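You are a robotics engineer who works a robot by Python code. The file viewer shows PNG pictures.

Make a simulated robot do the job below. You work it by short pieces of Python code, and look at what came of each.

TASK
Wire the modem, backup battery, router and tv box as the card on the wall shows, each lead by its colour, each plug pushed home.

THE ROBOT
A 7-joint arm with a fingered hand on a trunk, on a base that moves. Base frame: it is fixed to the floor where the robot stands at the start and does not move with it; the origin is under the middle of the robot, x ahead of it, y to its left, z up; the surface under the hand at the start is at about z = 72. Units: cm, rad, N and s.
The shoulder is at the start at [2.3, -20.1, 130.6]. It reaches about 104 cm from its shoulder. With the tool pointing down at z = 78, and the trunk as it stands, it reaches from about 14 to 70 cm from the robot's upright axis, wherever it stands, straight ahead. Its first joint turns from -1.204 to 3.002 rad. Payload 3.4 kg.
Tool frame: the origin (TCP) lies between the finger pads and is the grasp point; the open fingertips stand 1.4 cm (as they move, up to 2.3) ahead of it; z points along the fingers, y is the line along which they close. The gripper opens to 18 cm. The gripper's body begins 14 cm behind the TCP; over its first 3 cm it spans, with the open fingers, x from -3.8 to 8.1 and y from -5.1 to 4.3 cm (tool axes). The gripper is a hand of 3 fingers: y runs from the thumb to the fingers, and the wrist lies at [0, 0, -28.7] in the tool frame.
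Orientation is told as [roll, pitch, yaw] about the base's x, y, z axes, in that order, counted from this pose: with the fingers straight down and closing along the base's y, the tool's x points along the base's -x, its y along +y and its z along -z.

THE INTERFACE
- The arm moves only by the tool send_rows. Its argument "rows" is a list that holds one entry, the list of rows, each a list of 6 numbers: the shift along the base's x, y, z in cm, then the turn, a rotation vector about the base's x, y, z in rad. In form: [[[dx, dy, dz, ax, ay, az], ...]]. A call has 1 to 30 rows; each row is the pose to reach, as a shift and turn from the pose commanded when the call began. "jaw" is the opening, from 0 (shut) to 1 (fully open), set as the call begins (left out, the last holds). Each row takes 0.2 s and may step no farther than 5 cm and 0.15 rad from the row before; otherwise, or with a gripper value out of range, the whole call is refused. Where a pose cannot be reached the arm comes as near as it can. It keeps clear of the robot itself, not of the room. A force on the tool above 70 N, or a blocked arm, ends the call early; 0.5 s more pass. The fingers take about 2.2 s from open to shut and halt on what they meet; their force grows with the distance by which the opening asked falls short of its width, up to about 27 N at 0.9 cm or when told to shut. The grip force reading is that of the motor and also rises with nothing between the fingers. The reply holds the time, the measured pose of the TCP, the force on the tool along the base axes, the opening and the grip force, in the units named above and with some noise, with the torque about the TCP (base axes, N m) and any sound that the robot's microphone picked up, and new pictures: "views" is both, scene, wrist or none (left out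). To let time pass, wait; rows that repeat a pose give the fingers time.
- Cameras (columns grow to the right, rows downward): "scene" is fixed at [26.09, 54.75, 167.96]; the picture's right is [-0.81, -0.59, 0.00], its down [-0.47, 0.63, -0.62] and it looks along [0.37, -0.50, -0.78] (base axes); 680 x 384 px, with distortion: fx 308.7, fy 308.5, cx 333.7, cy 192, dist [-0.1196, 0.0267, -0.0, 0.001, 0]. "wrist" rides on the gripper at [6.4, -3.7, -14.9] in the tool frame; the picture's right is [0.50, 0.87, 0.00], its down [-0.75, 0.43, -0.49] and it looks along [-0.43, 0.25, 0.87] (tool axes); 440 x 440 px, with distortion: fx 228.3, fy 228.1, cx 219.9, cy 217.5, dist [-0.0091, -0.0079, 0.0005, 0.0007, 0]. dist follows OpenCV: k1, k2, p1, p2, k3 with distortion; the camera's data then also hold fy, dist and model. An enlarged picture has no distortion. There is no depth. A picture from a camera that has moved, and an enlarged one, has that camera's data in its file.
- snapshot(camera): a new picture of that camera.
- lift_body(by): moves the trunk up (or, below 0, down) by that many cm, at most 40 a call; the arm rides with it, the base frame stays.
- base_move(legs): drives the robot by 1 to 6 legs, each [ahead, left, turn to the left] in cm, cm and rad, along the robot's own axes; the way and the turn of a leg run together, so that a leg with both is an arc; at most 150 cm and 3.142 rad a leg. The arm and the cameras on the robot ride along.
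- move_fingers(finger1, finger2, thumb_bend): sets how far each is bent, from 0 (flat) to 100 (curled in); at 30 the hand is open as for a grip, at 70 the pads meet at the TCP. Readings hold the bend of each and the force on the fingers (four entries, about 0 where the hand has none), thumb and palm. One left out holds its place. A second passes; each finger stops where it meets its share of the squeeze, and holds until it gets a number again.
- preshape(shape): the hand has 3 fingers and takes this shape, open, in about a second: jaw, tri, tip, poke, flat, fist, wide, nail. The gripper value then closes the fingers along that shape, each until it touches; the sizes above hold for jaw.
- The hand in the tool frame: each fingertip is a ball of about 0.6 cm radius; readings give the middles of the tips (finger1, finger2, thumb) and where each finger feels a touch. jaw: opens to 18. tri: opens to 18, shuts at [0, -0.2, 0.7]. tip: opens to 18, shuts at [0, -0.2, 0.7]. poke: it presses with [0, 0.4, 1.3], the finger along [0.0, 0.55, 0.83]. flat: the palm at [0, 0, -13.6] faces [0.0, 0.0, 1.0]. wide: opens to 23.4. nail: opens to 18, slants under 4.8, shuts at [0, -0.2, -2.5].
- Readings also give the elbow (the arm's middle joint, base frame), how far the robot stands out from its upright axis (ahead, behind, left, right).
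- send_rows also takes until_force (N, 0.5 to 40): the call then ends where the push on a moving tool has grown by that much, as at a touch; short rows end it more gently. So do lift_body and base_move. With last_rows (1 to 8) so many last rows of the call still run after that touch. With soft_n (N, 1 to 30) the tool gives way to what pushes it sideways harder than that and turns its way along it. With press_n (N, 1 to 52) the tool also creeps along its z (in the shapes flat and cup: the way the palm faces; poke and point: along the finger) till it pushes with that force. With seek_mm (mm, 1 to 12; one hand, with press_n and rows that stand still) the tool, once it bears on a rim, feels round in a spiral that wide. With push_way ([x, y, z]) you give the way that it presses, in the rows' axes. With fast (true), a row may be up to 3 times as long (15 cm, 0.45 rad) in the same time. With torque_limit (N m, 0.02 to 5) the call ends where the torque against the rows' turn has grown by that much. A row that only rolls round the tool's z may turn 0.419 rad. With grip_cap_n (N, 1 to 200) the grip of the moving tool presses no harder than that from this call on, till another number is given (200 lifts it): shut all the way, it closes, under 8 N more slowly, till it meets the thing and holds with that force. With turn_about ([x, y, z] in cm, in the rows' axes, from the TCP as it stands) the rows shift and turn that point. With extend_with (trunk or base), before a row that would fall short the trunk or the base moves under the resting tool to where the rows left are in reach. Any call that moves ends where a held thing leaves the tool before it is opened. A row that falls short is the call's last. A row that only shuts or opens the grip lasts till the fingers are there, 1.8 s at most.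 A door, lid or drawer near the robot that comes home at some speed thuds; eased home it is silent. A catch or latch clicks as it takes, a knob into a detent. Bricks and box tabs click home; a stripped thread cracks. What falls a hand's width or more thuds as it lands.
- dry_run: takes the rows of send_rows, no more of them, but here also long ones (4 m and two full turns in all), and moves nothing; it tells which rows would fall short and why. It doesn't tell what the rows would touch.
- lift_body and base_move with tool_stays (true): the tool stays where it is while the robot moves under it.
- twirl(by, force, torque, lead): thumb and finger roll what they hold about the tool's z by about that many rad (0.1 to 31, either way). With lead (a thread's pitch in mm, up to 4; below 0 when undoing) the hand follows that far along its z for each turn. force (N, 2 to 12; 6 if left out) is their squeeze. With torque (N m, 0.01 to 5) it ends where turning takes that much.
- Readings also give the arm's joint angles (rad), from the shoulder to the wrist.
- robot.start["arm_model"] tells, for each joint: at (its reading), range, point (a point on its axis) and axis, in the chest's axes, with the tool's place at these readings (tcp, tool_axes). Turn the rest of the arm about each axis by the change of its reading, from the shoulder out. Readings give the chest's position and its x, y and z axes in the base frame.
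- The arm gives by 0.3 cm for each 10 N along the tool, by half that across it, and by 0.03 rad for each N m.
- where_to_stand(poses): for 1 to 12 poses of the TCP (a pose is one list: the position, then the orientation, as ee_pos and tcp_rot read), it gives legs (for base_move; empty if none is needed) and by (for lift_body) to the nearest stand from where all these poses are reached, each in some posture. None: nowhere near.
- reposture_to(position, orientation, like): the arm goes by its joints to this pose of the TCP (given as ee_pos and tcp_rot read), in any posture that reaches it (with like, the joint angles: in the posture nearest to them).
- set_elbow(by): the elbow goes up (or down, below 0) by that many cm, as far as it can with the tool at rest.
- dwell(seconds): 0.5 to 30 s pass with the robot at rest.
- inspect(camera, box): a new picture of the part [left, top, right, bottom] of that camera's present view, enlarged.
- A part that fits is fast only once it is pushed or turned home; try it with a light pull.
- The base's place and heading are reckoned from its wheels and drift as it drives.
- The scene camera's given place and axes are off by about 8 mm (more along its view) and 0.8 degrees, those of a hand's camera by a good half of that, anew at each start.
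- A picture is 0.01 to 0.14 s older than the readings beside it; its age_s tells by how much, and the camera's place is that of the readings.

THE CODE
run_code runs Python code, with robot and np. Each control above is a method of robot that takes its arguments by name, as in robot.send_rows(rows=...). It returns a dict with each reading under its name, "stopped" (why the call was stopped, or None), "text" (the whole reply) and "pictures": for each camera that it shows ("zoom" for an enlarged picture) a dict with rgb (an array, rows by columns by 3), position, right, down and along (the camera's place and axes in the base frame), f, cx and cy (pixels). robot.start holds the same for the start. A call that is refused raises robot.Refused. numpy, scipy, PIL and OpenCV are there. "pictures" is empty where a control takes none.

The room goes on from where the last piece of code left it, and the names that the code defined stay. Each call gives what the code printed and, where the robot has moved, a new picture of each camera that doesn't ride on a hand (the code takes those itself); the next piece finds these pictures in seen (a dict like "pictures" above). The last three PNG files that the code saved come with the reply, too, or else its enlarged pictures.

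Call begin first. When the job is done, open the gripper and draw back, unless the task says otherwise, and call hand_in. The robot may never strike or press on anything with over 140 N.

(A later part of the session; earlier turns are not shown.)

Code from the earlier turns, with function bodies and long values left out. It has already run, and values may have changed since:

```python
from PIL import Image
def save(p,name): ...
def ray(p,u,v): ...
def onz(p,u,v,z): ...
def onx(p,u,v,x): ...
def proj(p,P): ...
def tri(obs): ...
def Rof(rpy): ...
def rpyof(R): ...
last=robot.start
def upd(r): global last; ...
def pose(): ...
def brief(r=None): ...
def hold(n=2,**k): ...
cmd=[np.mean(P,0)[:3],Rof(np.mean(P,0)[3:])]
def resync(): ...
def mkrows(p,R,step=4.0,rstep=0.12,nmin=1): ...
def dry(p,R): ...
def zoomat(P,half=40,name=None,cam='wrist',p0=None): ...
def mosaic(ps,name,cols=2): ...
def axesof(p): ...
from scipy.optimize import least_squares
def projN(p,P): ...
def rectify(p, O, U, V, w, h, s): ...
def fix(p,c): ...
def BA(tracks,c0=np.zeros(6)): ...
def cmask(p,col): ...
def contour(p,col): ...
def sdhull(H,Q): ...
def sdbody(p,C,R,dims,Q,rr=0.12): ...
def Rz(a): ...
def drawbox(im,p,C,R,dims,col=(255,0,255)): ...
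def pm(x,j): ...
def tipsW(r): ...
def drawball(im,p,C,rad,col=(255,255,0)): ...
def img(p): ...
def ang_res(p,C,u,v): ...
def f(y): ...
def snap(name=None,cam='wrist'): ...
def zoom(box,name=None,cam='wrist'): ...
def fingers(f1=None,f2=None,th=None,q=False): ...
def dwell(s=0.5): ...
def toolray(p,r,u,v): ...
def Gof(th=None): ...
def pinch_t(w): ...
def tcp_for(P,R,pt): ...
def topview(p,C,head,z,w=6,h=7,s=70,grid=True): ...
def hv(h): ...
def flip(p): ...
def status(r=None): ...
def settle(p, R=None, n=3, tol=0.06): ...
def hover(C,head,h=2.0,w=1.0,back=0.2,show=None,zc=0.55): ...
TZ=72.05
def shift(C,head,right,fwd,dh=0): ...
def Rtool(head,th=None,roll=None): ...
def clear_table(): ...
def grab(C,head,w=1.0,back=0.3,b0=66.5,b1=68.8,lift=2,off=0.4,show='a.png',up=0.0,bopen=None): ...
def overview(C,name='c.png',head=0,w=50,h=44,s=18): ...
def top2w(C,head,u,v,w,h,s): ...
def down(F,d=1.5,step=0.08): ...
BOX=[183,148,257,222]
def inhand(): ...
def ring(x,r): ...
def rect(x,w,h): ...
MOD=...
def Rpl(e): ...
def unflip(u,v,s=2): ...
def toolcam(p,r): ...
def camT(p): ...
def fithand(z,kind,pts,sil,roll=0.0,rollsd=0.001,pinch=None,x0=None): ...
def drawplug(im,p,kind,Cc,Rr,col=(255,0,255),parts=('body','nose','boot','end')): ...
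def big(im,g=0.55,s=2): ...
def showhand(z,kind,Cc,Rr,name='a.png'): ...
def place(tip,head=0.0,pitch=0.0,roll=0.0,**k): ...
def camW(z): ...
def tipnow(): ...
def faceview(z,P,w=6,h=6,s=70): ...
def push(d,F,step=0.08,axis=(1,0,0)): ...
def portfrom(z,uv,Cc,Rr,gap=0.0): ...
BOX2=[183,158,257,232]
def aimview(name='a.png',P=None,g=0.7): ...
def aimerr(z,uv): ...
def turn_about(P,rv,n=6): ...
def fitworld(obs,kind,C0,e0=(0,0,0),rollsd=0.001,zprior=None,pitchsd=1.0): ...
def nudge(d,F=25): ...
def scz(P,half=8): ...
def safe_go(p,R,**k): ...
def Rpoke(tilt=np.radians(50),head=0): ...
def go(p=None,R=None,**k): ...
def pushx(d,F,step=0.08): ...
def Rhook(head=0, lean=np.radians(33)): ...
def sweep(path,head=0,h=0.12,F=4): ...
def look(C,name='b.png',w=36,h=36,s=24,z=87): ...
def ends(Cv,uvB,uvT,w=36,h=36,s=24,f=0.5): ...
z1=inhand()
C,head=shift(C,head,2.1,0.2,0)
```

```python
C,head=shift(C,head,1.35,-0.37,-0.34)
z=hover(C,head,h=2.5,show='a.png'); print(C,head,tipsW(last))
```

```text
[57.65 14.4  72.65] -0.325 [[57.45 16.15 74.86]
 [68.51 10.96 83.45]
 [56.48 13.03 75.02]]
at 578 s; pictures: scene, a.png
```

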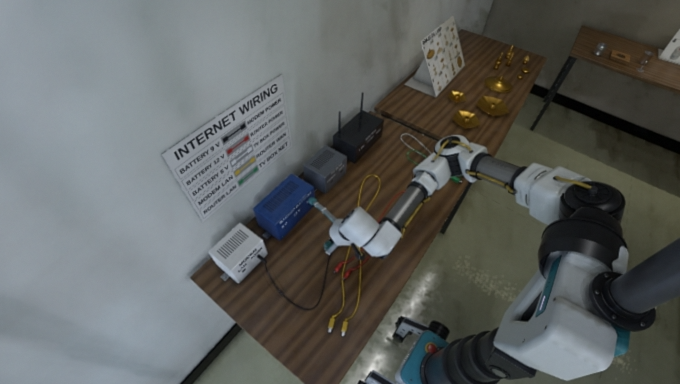

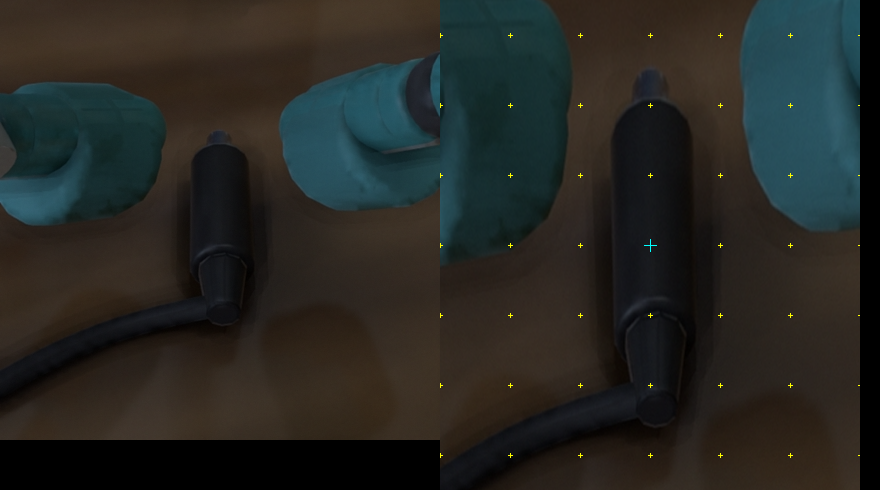

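```python
ROLL=-0.015
C,head=shift(C,head,0.05,0.0,0.015)
grab(C,head,back=0.25,b0=66.5,b1=68.8,lift=1.5,up=0.03)
z1=inhand(); Image.fromarray(big(z1['rgb'])).save('b.png')
```

```text
pos [57.64, 14.3, 73.87] F [-0.18, -0.74, 1.71] tips [[1.41, 0.82, 0.73], [-11.83, 6.91, -1.45], [-0.06, -1.6, 0.72]] bend [66.0, 0.0, 65.0] ff [1.2, 0.1, 0.0, 0.1, 0.0, 0.0] touch [[1.5, 0.48, 1.4], None, None] snd []
pos [57.74, 14.27, 73.82] F [-0.05, 0.11, 0.04] tips [[1.26, 0.79, 0.68], [-11.83, 6.91, -1.45], [-0.02, -1.58, 0.67]] bend [66.0, 0.0, 65.0] ff [0.1, 0.0, 0.0, 0.0, 0.0, 0.0] touch None snd []
[[57.85, 15.6, 72.88], [56.94, 13.06, 72.9]]
pos [57.71, 14.33, 73.8] F [0.17, 0.44, 0.6] tips [[1.06, 0.67, 0.83], [-11.83, 6.91, -1.45], [-0.01, -0.71, 0.81]] bend [67.0, 0.0, 70.0] ff [6.7, 0.0, 0.0, 0.1, 6.2, 0.0] touch [[0.86, 0.31, 0.95], None, [0.27, -0.62, 0.9]] snd []
[[57.91, 15.42, 72.78], [57.57, 13.71, 72.93]]
pos [57.78, 14.32, 75.38] F [0.21, 0.13, -0.23] tips [[1.04, 0.59, 0.79], [-11.83, 6.91, -1.45], [0.0, -0.93, 0.73]] bend [67.0, 0.0, 70.0] ff [6.2, 0.0, 0.0, 0.1, 6.1, 0.1] touch [[0.87, 0.31, 0.96], None, [0.33, -0.62, 0.82]] snd []
at 591 s; pictures: scene, a.png, b.png
```

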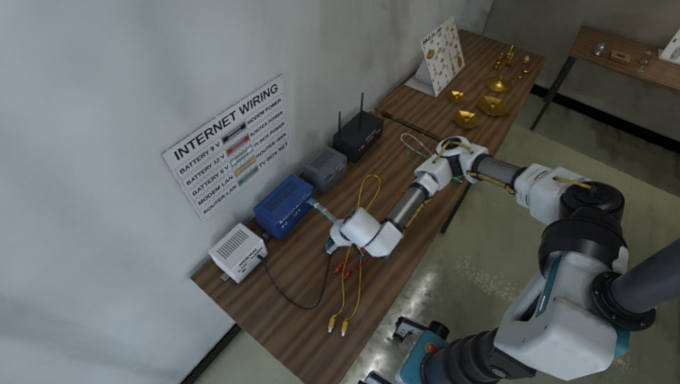

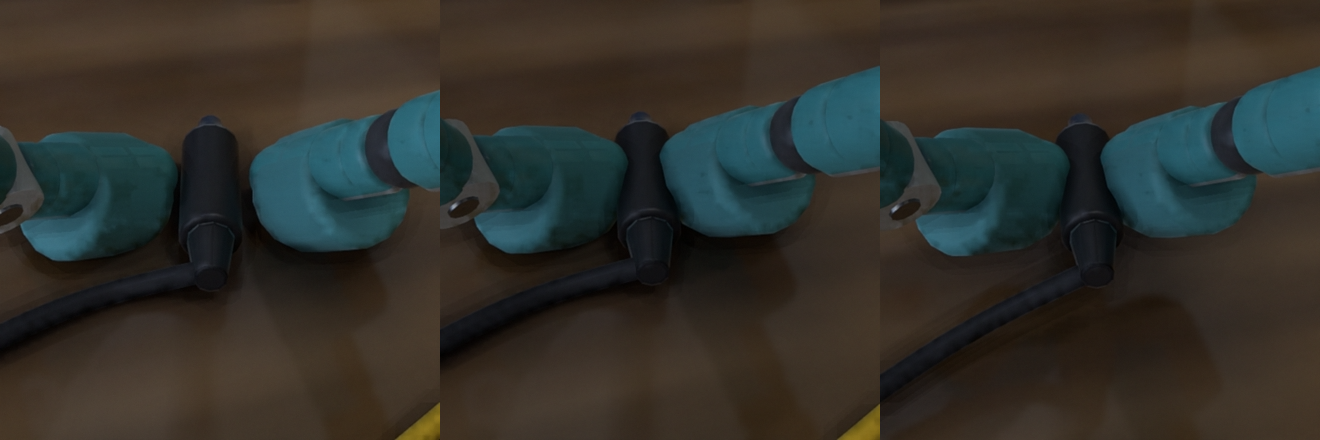

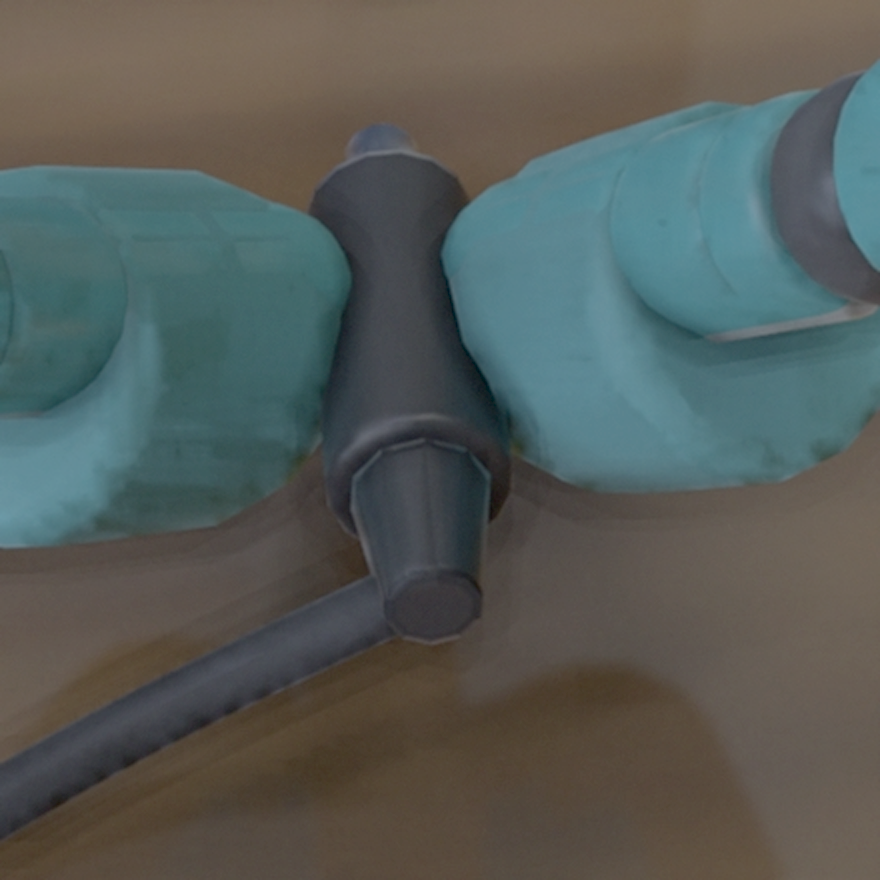

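```python
HC,HR=fithand(z1,'barrel',[((-2.3,0,0),(432,605)),((-1.4,0,0),(420,497))],[('body',(388,152)),('body',(326,480)),('body',(512,470)),('body',(313,195)),('body',(465,195)),('nose',(381,123)),('nose',(346,155)),('nose',(416,150))])
place([60,18,77.2]); place([61.5,21,77.5]); dwell(); print(tipsW(last)[1])
w=snap(); zz=zoom([165,230,275,340]); mosaic([flip(w),flip(zz),faceview(zz,[72.5,21,80],7,7.5,58)],'b.png',3)
```

```text
in hand: offset [-0.16 -0.09 -0.02] roll,pitch,yaw [0.0, 0.001, 0.079] res [-0.3, 0.2, -0.2, 0.0, 0.6, -0.7, 0.1, 0.3, -0.3, -0.2, -1.1, -0.9, 0.5, 0.2, 0.0] sd [0.127, 0.008, 0.104, 0.001, 0.013, 0.005]
[70.92 20.09 86.14]
at 594 s; pictures: scene, b.png
```

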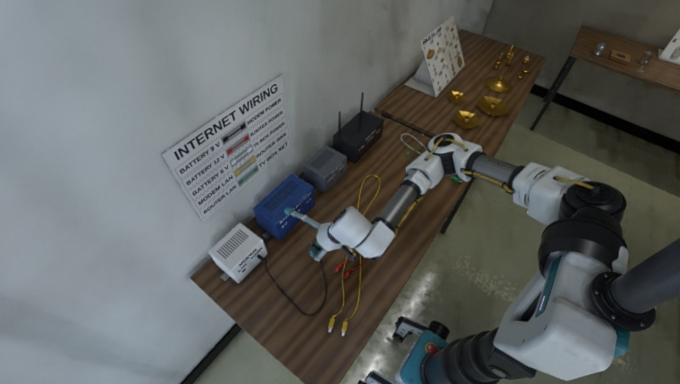

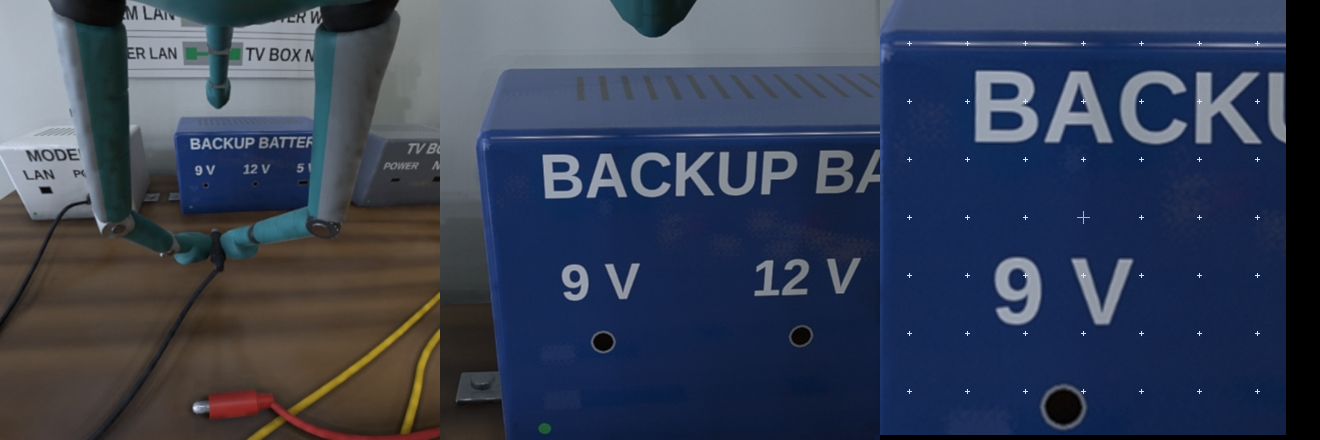

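```python
P12=onx(zz,*unflip(801-440,336,1),72.5); print('12V',P12)
PORT=np.array([72.5,21.33,76.72])
place(PORT+[-1.3,0,0]); place(PORT+[-1.0,0,-0.85]); dwell()
push(1.8,2.2); status()
zB=zoom(BOX2); Image.fromarray(big(zB['rgb'],0.6)).save('a.png')
```

```text
12V [72.5  14.93 76.69]
push: stopped in row 17: the force on the tool changed by as much  heard None None tip [72.6  21.33 75.87] F [-1.68, -0.42, -0.37] ff [5.5, 0.0, 0.1, 0.0, 6.0, 0.0]
pos [70.53, 21.33, 76.96] F [-1.68, -0.42, -0.37] tips [[1.21, 0.47, 0.8], [-11.83, 6.91, -1.45], [0.0, -0.93, 0.73]] bend [67.0, 0.0, 69.0] ff [5.5, 0.0, 0.1, 0.0, 6.0, 0.0] touch [[1.02, 0.18, 0.93], None, [0.28, -0.71, 0.93]] snd []
at 602 s; pictures: scene, a.png
```

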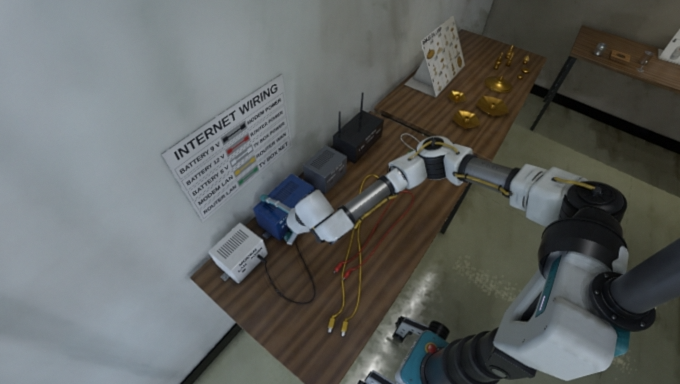

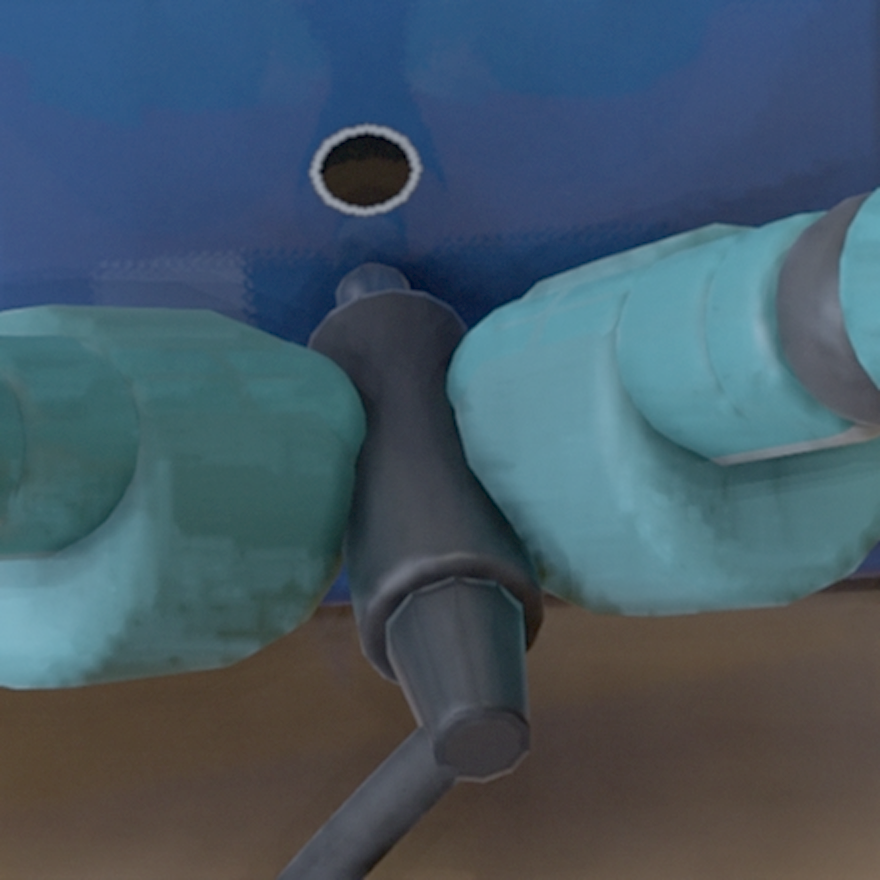

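```python
HC,HR=fithand(zB,'barrel',[((-2.3,0,0),(481,744)),((-1.4,0,0),(452,635))],[('body',(395,290)),('body',(357,625)),('body',(544,610)),('body',(310,340)),('body',(465,330)),('nose',(372,263)),('nose',(336,295)),('nose',(409,288))])
PORT=portfrom(zB,(366,170),HC,HR)
go(cmd[0]+[-0.8,0,0],step=0.2,quiet=True)
place(PORT+[-1.2,0,0],nmin=4); dwell(); status()
zD=aimview()
```

```text
in hand: offset [-0.23 -0.12  0.01] roll,pitch,yaw [0.0, 0.006, 0.154] res [0.4, 0.4, -0.6, -0.1, 0.8, -0.6, -0.2, 0.5, -0.0, -0.6, -0.9, -0.4, 0.6, -0.1, 0.0] sd [0.126, 0.008, 0.105, 0.001, 0.013, 0.005]
nose tip [72.45 21.42 75.81] port [72.45 21.42 76.72] diff [0.   0.   0.91]
pos [69.47, 21.44, 77.83] F [0.24, 0.0, -0.25] tips [[1.12, 0.48, 0.75], [-11.83, 6.91, -1.45], [0.0, -0.93, 0.73]] bend [67.0, 0.0, 69.0] ff [5.4, 0.1, 0.0, 0.0, 5.6, 0.1] touch [[1.02, 0.23, 1.08], None, [0.28, -0.68, 0.91]] snd []
at 605 s; pictures: scene, a.png
```

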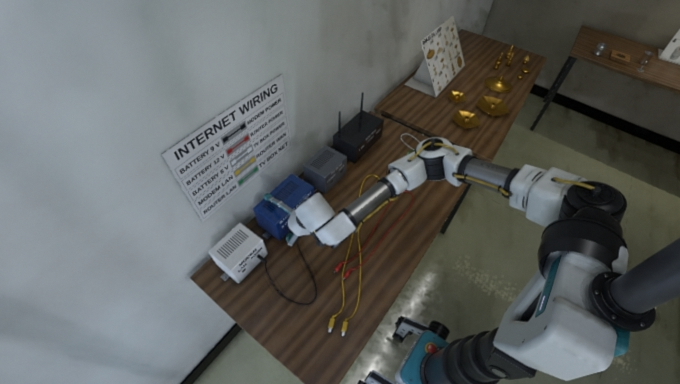

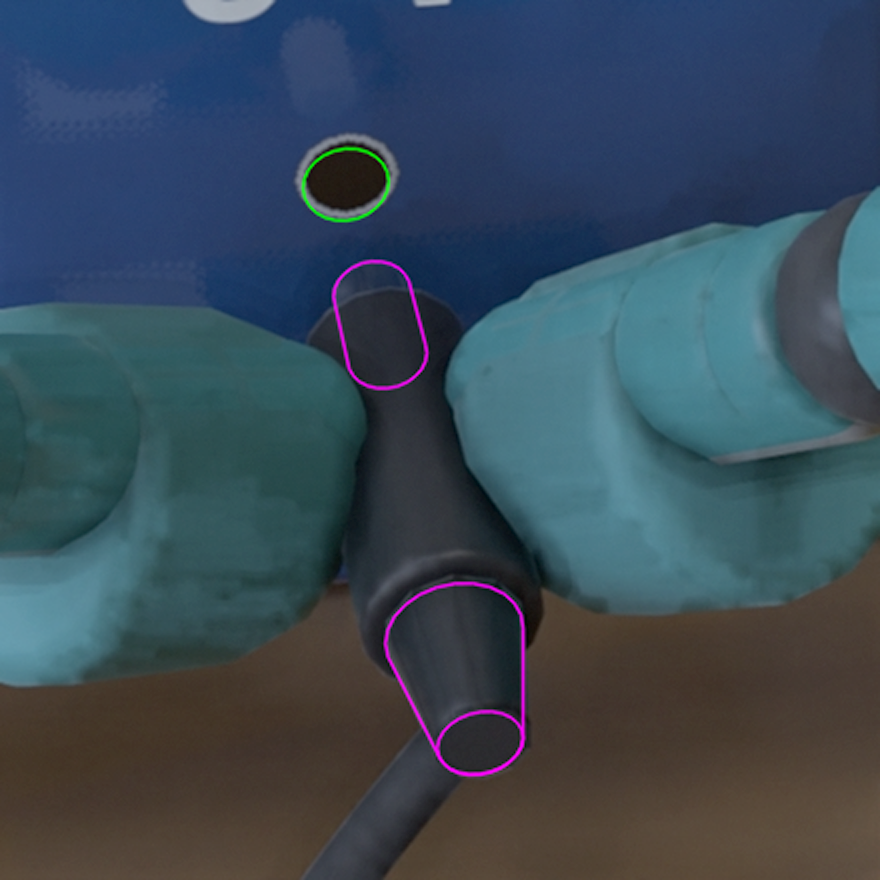

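```python
PORT=aimerr(zD,(347,177))
def insert(Fmax=4.8,n=7,head=-0.04,d0=1.3):
    place(PORT+[-0.5,0,0],head=head,nmin=4)
    push(d0,3.0); ims=[big(zoom(BOX2)['rgb'],0.6,1)]
    for i in range(n):
        if last['mean force'][0]<-Fmax: break
        F=np.array(last['mean force'])
        h=nudge([0.12,np.clip(F[1]*0.03,-0.04,0.04),np.clip(F[2]*0.02,-0.03,0.03)]); ims.append(big(zoom(BOX2)['rgb'],0.6,1))
        if h: break
    print('tip',tipnow()-PORT); mosaic(ims[-6:],'a.png',3)
insert()
```

```text
port [72.45 21.41 76.79] minus tip [ 1.2  -0.01  0.07]
push: stopped in row 13: the force on the tool changed by as much  heard None None tip [72.78 21.41 76.79] F [-1.0, -0.26, 0.55] ff [5.4, 0.1, 0.1, 0.0, 5.9, 0.0]
cmd [70.97 21.43 77.94] ee [70.9, 21.53, 77.9] F [-2.71, -0.27, 0.23] ff 5.5 6.0 heard None touch [[1.05, 0.09, 1.04], [0.32, -0.68, 0.81]]
cmd [71.09 21.43 77.94] ee [71.04, 21.51, 77.88] F [-3.49, -0.1, 0.05] ff 5.5 6.1 heard None touch [[0.97, 0.08, 1.01], [0.27, -0.74, 0.92]]
cmd [71.21 21.42 77.94] ee [71.11, 21.5, 77.77] F [-4.22, -0.39, 0.33] ff 5.0 6.3 heard None touch [[0.99, -0.05, 0.98], [0.33, -0.68, 1.01]]
cmd [71.33 21.41 77.95] ee [71.11, 21.58, 77.79] F [-4.43, -0.08, 0.96] ff 6.0 6.3 heard None touch [[1.22, -0.18, 1.18], [0.26, -0.91, 1.29]]
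cmd [71.45 21.41 77.97] ee [71.22, 21.47, 77.91] F [-3.53, 0.14, 0.71] ff 6.1 5.9 heard None touch [[1.17, -0.16, 1.34], [0.31, -0.93, 1.27]]
cmd [71.57 21.41 77.98] ee [71.31, 21.47, 77.99] F [-4.25, -0.03, 1.03] ff 6.3 6.1 heard None touch [[1.34, -0.28, 1.38], [0.39, -0.88, 1.42]]
cmd [71.69 21.41 78.  ] ee [71.43, 21.46, 77.98] F [-3.72, -1.08, 1.06] ff 6.0 6.6 heard None touch [[1.28, -0.3, 1.29], [0.3, -0.94, 1.39]]
tip [ 1.17 -0.03  0.08]
at 620 s; pictures: scene, a.png
```

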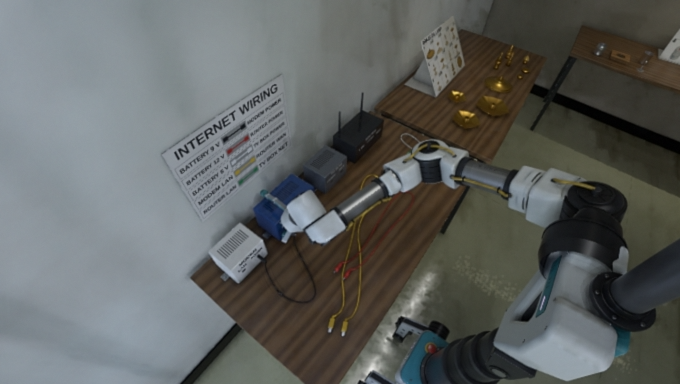

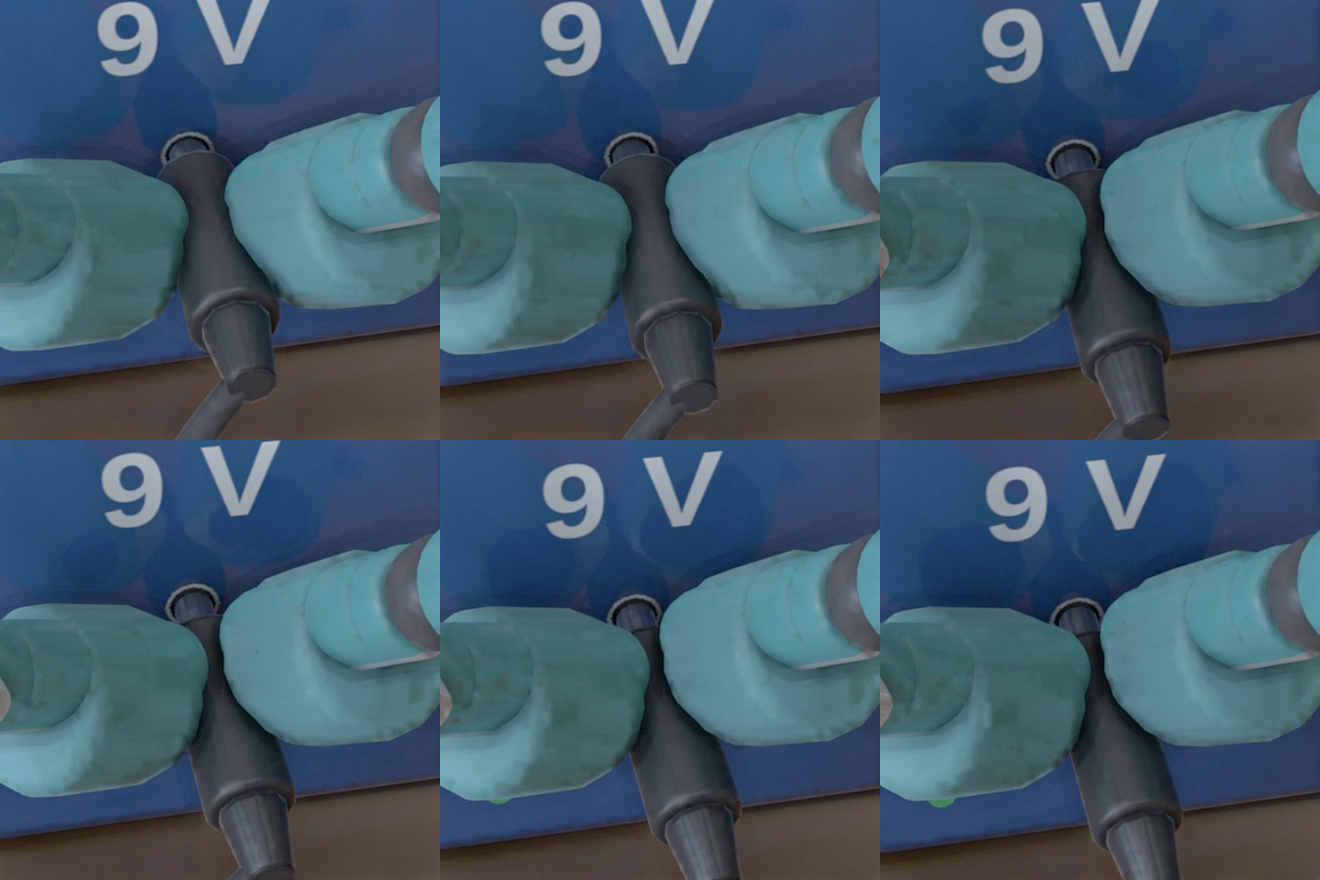

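```python
ims=[]
for i in range(5):
    nudge([-0.1,0,0.02]); ims.append(big(zoom(BOX2)['rgb'],0.6,1))
    if last['mean force'][0]>0.7: break
mosaic(ims,'a.png',3)
```

```text
cmd [71.59 21.41 78.02] ee [71.42, 21.43, 77.98] F [-2.8, 0.2, 0.73] ff 6.4 6.0 heard None touch [[1.33, -0.31, 1.35], [0.43, -0.88, 1.39]]
cmd [71.49 21.41 78.04] ee [71.4, 21.43, 77.98] F [-1.83, 0.35, 0.55] ff 6.5 6.3 heard None touch [[1.28, -0.22, 1.27], [0.34, -0.89, 1.43]]
cmd [71.39 21.41 78.06] ee [71.39, 21.54, 78.07] F [-0.89, 0.45, -0.1] ff 6.2 6.0 heard None touch [[1.3, -0.17, 1.23], [0.35, -0.96, 1.42]]
cmd [71.29 21.41 78.08] ee [71.23, 21.4, 78.03] F [1.32, 0.19, 0.52] ff 5.9 6.0 heard None touch [[1.2, -0.08, 1.39], [0.42, -0.82, 1.4]]
at 625 s; pictures: scene, a.png
```

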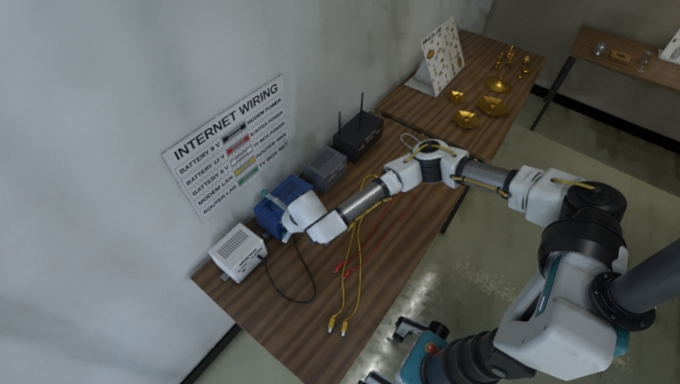

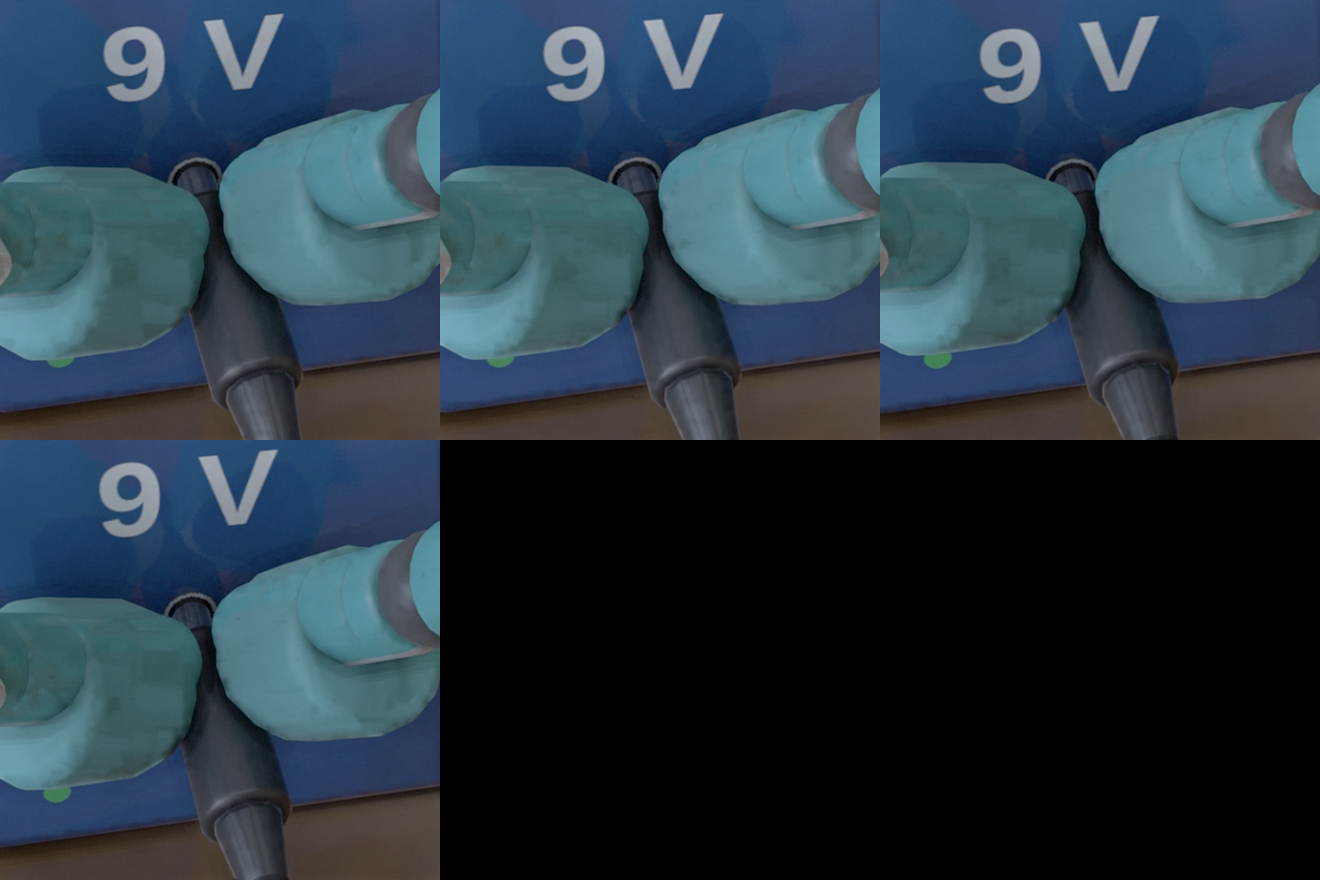

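```python
nudge([0.25,0,0]); nudge([0.15,0,0])
def release(b=64.5):
    fingers(b,None,b+0.4,q=True); dwell(); resync()
    z1=zoom([165,140,275,250])
    go(cmd[0]+[-0.5,0,2.5],step=0.5,quiet=True); dwell()
    z2=zoomat(PORT+[-2,0,0],37)
    mosaic([big(z1['rgb'],0.6),big(z2['rgb'],0.6)],'a.png'); return z1,z2
z1,z2=release()
```

```text
cmd [71.54 21.41 78.08] ee [71.52, 21.51, 78.08] F [-0.07, 0.01, -0.17] ff 0.0 0.0 heard None touch None
cmd [71.69 21.41 78.08] ee [71.68, 21.59, 78.07] F [-0.24, 0.18, -0.09] ff 0.0 0.0 heard None touch None
at 632 s; pictures: scene, a.png
```

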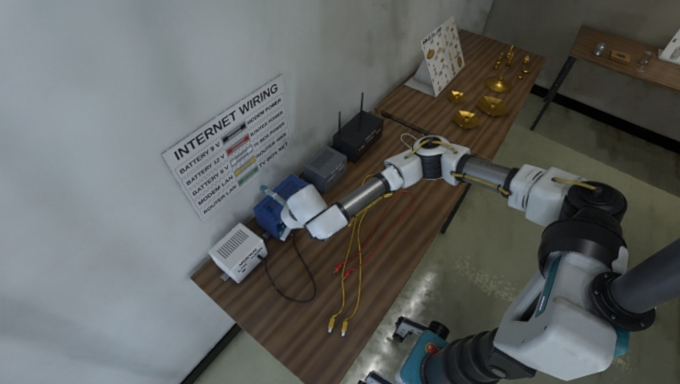

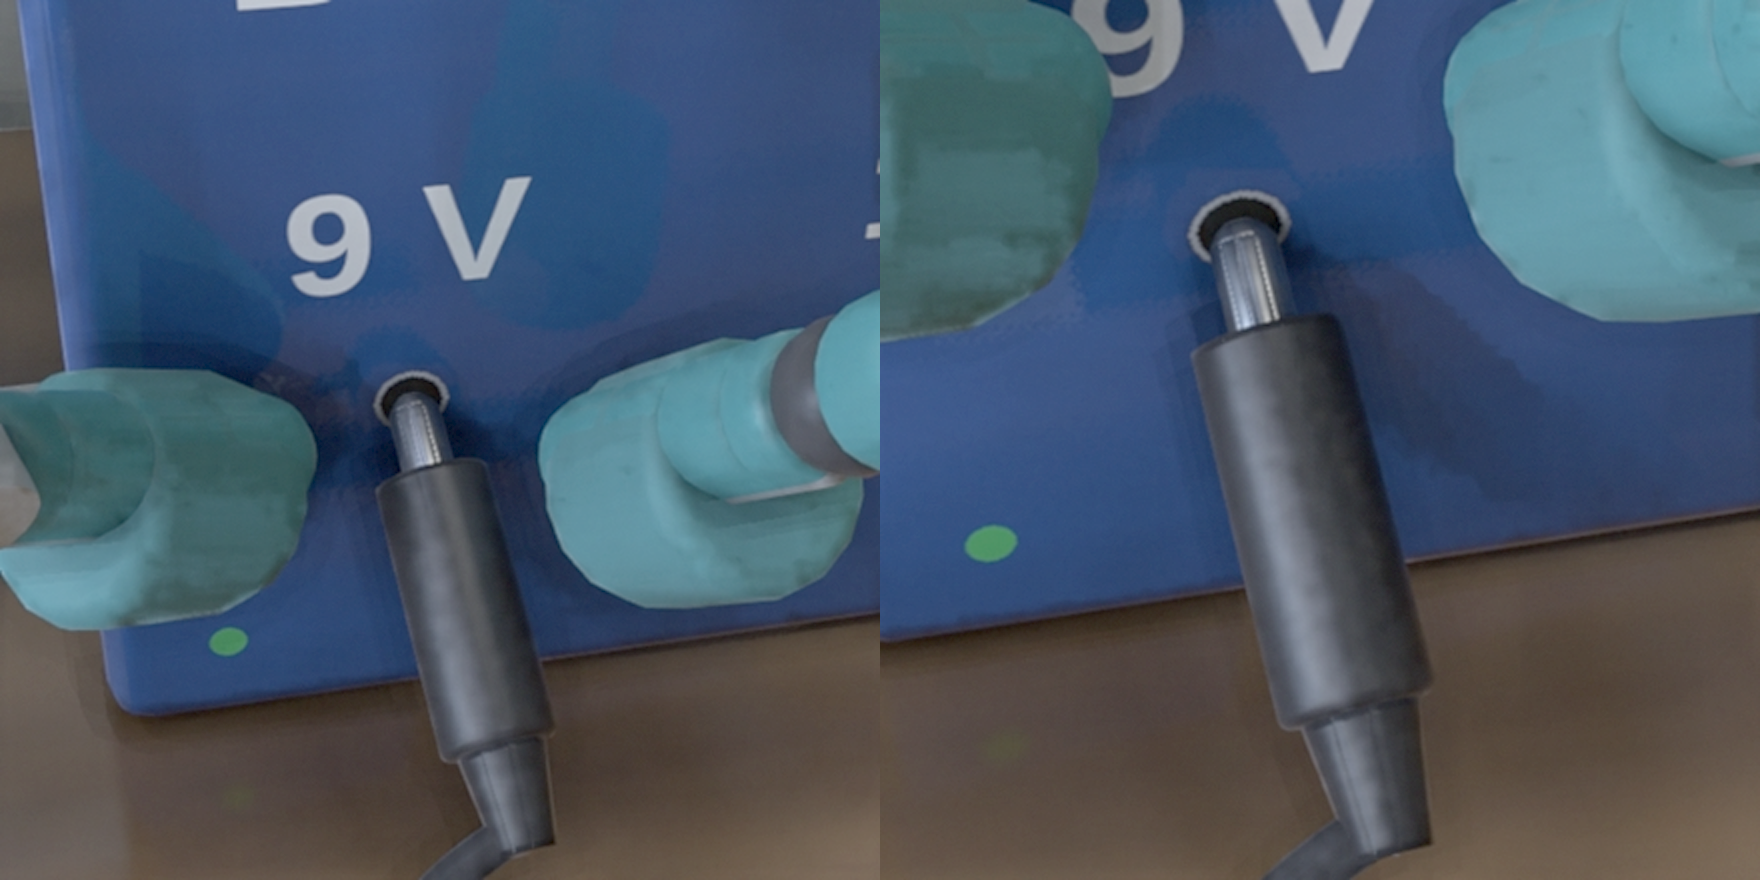

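```python
ob=[(z2,[((-2.3,0,0),(514,846)),((-1.4,0,0),(474,708)),((1.4,0,0),(385,337))],[('body',(312,352)),('body',(458,320)),('body',(398,720)),('body',(553,685))]),
    (z1,[((-2.3,0,0),(527,846)),((-1.4,0,0),(498,746)),((1.4,0,0),(431,474))],[('body',(376,488)),('body',(487,463)),('body',(440,755)),('body',(554,727))])]
for o in ([ob[0]],[ob[1]],ob):
    WC,WR=fitworld(o,'barrel',PORT+[-1.9,0,-1.2],e0=(0,-0.6,0)); print('tip',WC+2.35*WR[:,0])
# with the tip tied to the socket
def fit_tied(obs,kind,tip,sd=(0.12,0.1,0.1),e0=(0,-0.3,0),rollsd=0.001):
    M=MOD[kind]
    def f(x):
        Cc=x[:3]; Rr=Rpl(x[3:6]); res=[]
        for q,pts,sil in obs:
            s=q['f']/np.linalg.norm(Cc-q['position'])
            for m,(u,v) in pts: res+=list((projN(q,Cc+Rr@np.array(m,float))[0]-unflip(u,v))/s/0.04)
            for part,(u,v) in sil: res.append(sdhull(projN(q,Cc+M[part]@Rr.T),np.array([unflip(u,v)]))[0]/s/0.04)
        return np.r_[res,(x[3]-e0[0])/rollsd,(Cc+Rr[:,0]*M['tip']-tip)/np.array(sd)]
    s=least_squares(f,np.r_[tip-Rpl(e0)[:,0]*M['tip'],e0]); print('world',s.x[:3],s.x[3:].round(3).tolist(),'res',s.fun.round(1).tolist())
    return s.x[:3],Rpl(s.x[3:6])
WC,WR=fit_tied([ob[0]],'barrel',PORT+[0.12,0,-0.05])
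zoomat(PORT,14,'b.png',cam='scene')
```

```text
world [70.69 21.36 75.68] [-0.0, -0.432, 0.072] res [0.9, 1.2, -1.5, -0.9, 0.5, 0.3, 0.2, -0.0, -0.9, -0.6, -0.0, 0.2]
tip [72.81 21.51 76.67]
world [70.64 21.23 75.63] [-0.0, -0.513, 0.079] res [1.3, 1.1, -0.9, -0.7, 0.4, 0.3, 0.1, 0.3, -0.4, -1.4, -0.0, 0.1]
tip [72.68 21.39 76.79]
world [70.63 21.3  75.69] [-0.0, -0.465, 0.067] res [-1.9, -1.6, -4.7, -3.3, -3.5, -0.2, 4.0, -2.3, 1.8, -3.8, 5.2, 3.0, 2.8, 1.1, 3.5, 0.4, -3.0, 3.2, -2.2, 2.4, -0.0, 0.1]
tip [72.73 21.44 76.74]
world [70.45 21.41 75.96] [-0.0, -0.351, 0.052] res [0.5, 0.6, -0.7, -0.2, -0.1, -0.2, 0.2, -0.3, -0.8, -0.7, -0.0, 0.7, 1.1, 0.3]
at 632 s; pictures: b.png
```

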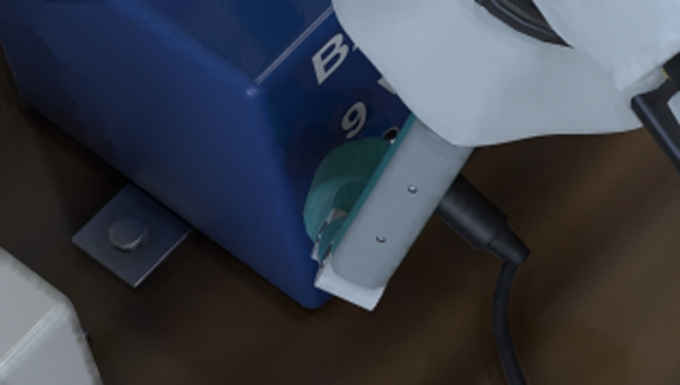

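```python
go(cmd[0]+[-4,0,1.5],step=1,quiet=True)
fingers(58,None,58,q=True)
R=Rtool(-0.85,np.radians(45),0); safe_go(tcp_for([66,25.5,80],R,pinch_t(1)),R,step=1.5); dwell()
z3=zoomat(PORT+[-2,0,-1],37)
R=Rtool(0,np.radians(50),0); safe_go(tcp_for([65,21.3,78.5],R,pinch_t(1)),R,step=1.5); dwell()
z4=zoomat(PORT+[-2,0,-1],37)
mosaic([big(z3['rgb'],0.6),big(z4['rgb'],0.6)],'a.png')
```

```text
t 636.6 pos [65.96, 25.36, 81.04] rot [0.466, -0.655, -1.533] F [0.7, 0.2, -0.2] w 4.67 gf 0.0 stop None
t 639.2 pos [64.77, 21.08, 79.39] rot [0.533, -0.726, -0.733] F [-0.8, -0.5, 0.0] w 4.67 gf 0.1 stop None
at 640 s; pictures: scene, a.png
```

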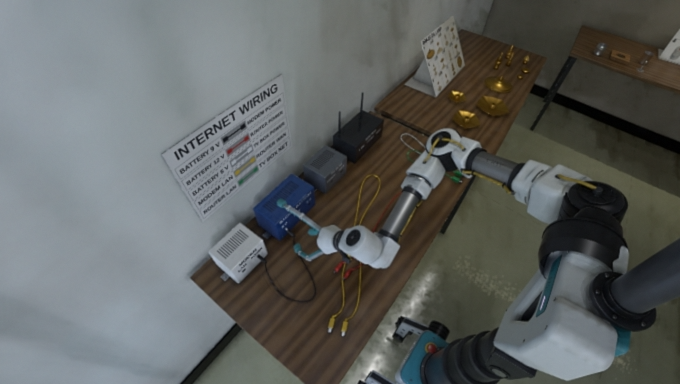

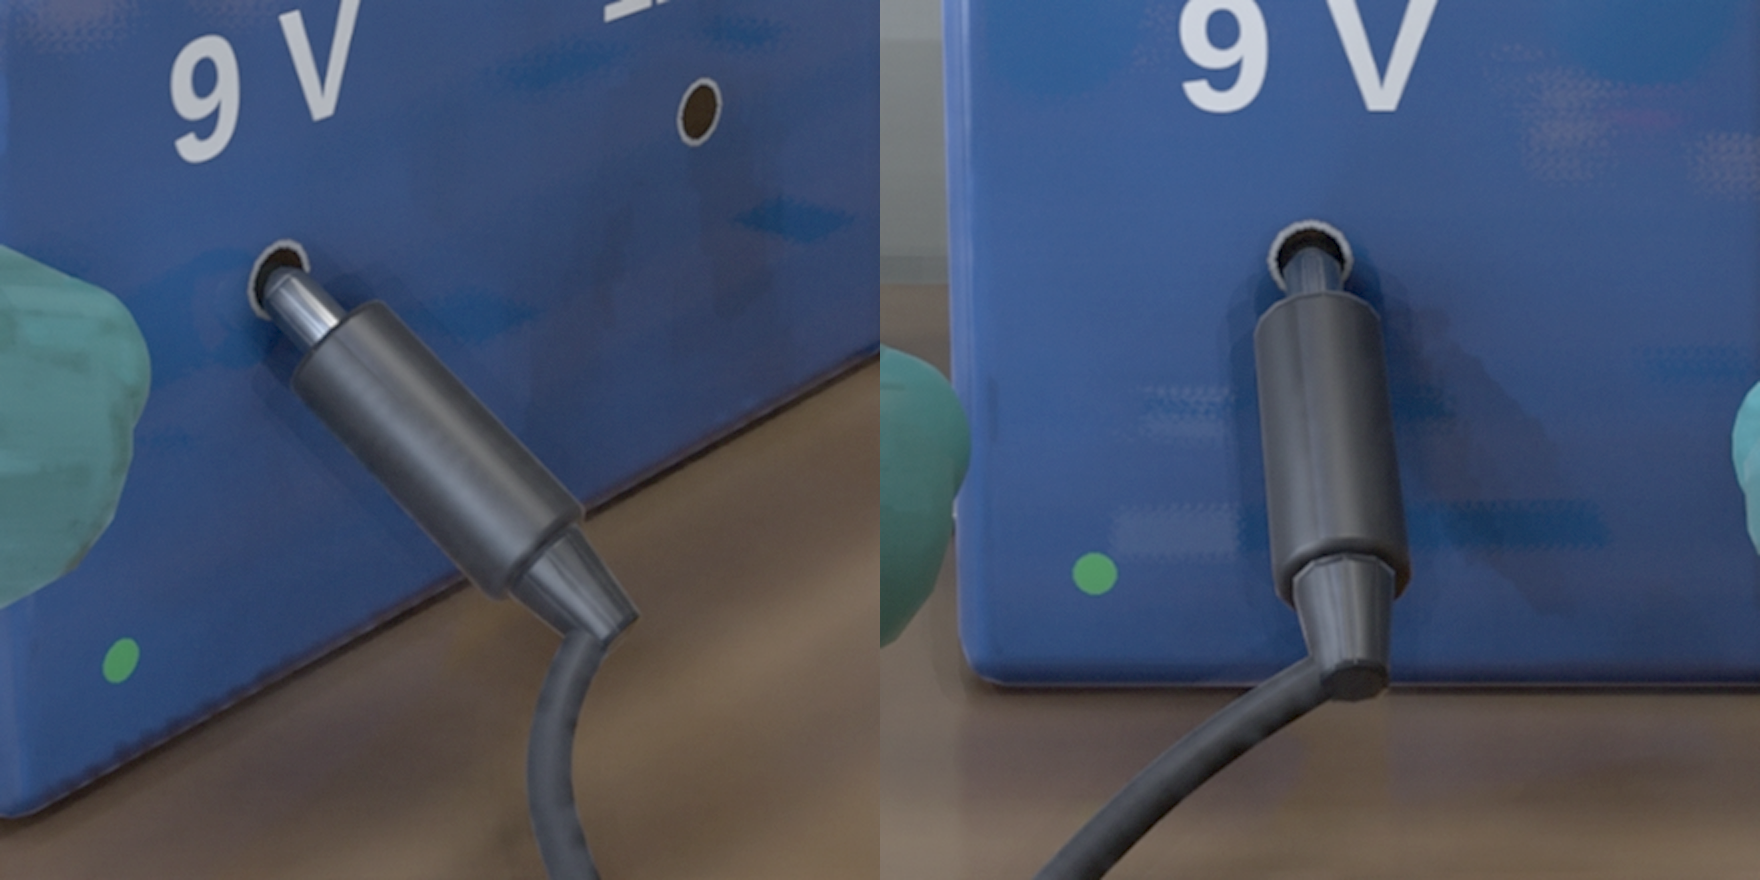

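```python
T3={}
for n,a3,a4 in [('end',(617,633),(474,680)),('rear',(544,558),(463,575)),('front',(339,343),(438,322)),('port',(280,281),(431,260))]:
    T3[n],e=tri([(z3,*unflip(*a3)),(z4,*unflip(*a4))]); print(n,T3[n],e)
ax=T3['front']-T3['end']; print(np.linalg.norm(ax),np.arcsin(ax[2]/np.linalg.norm(ax)),np.arctan2(ax[1],ax[0])); ax/=np.linalg.norm(ax)
WC=(T3['front']+T3['rear'])/2
fingers(65,None,65.4,q=True)
R=Rtool(0.03,np.radians(31),0); PB=WC-0.35*ax-np.array([0,0,0.05]); print(PB)
go(tcp_for(PB+[-1,0,2.5],R,pinch_t(1.0)),R,step=1,quiet=True)
go(tcp_for(PB,R,pinch_t(1.0)),R,step=0.4,quiet=True,until_force=3); dwell(); status(); print(tipsW(last))
z5=zoom(BOX); Image.fromarray(big(z5['rgb'],0.6)).save('a.png'); zoomat(PORT,14,'b.png',cam='scene')
```

```text
end [68.58 21.1  74.37] [0. 0.]
rear [69.34 21.2  74.92] [0.03 0.03]
front [71.64 21.42 76.4 ] [0.04 0.04]
port [72.34 21.49 76.82] [0.01 0.01]
3.6926274946175828 0.5840021313392618 0.10694207135758661
[70.2  21.28 75.42]
pos [70.36, 21.08, 76.36] F [-0.14, 0.04, 0.19] tips [[1.47, 0.8, 0.75], [-11.83, 6.91, -1.45], [0.01, -1.77, 0.71]] bend [65.0, 0.0, 65.0] ff [0.0, 0.0, 0.0, 0.0, 0.0, 0.0] touch None snd []
[[69.95 22.5  75.27]
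 [81.38 21.45 84.62]
 [70.   19.54 75.29]]
at 645 s; pictures: scene, a.png, b.png
```

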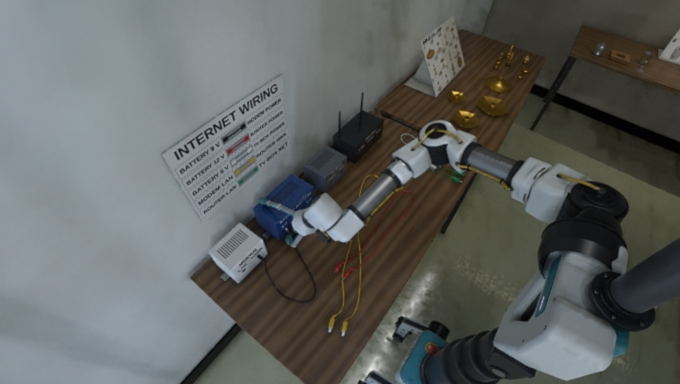

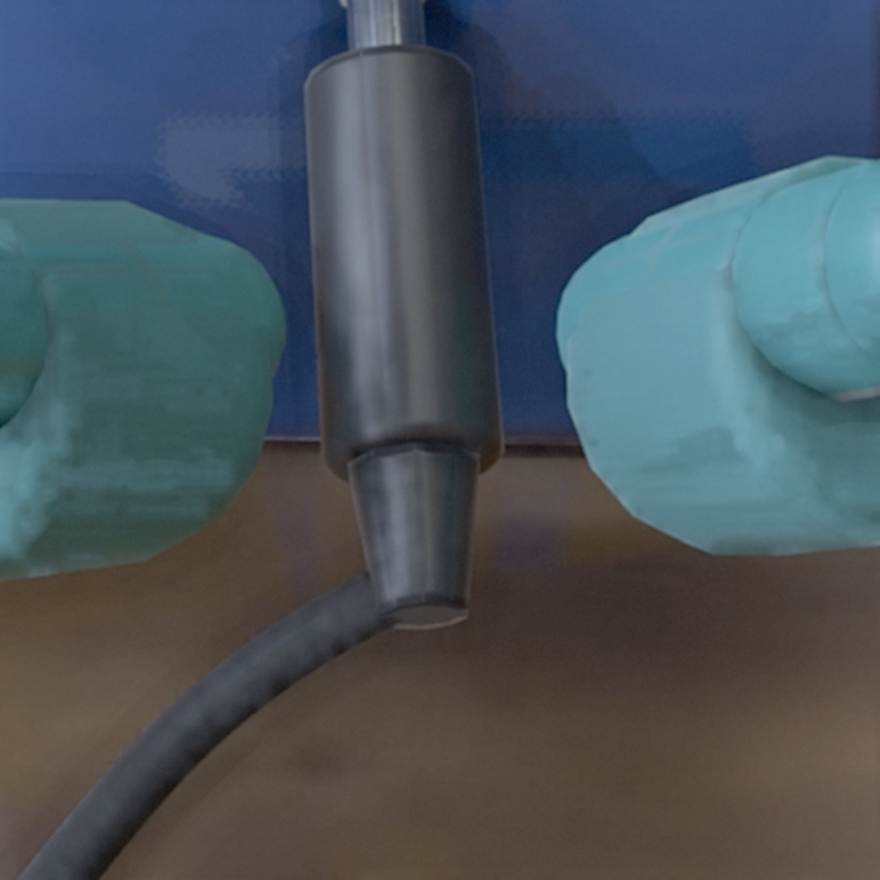

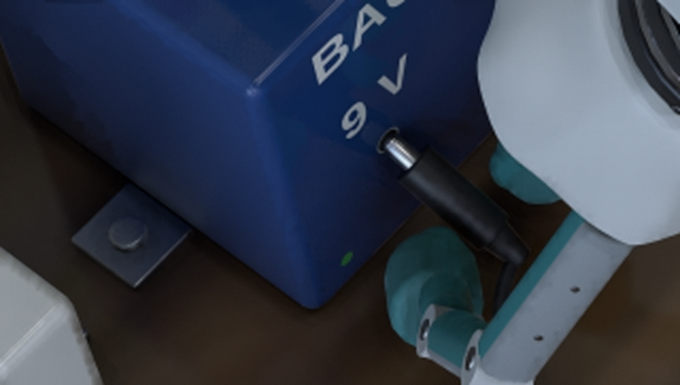

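```python
go(cmd[0]+[0,0.12,0],nmin=2,quiet=True)
fingers(69.6,None,70,q=True); dwell(); status()
z5=zoom(BOX2); Image.fromarray(big(z5['rgb'],0.6)).save('a.png'); zoomat(PORT,14,'b.png',cam='scene')
```

```text
pos [70.12, 21.18, 76.16] F [-3.42, -1.06, -0.13] tips [[0.95, 0.87, 0.91], [-11.83, 6.91, -1.45], [-0.01, -0.63, 0.66]] bend [67.0, 0.0, 70.0] ff [9.9, 0.1, 0.0, 0.0, 10.3, 0.1] touch [[0.82, 0.5, 1.01], None, [0.07, -0.27, 0.83]] snd []
at 647 s; pictures: scene, a.png, b.png
```

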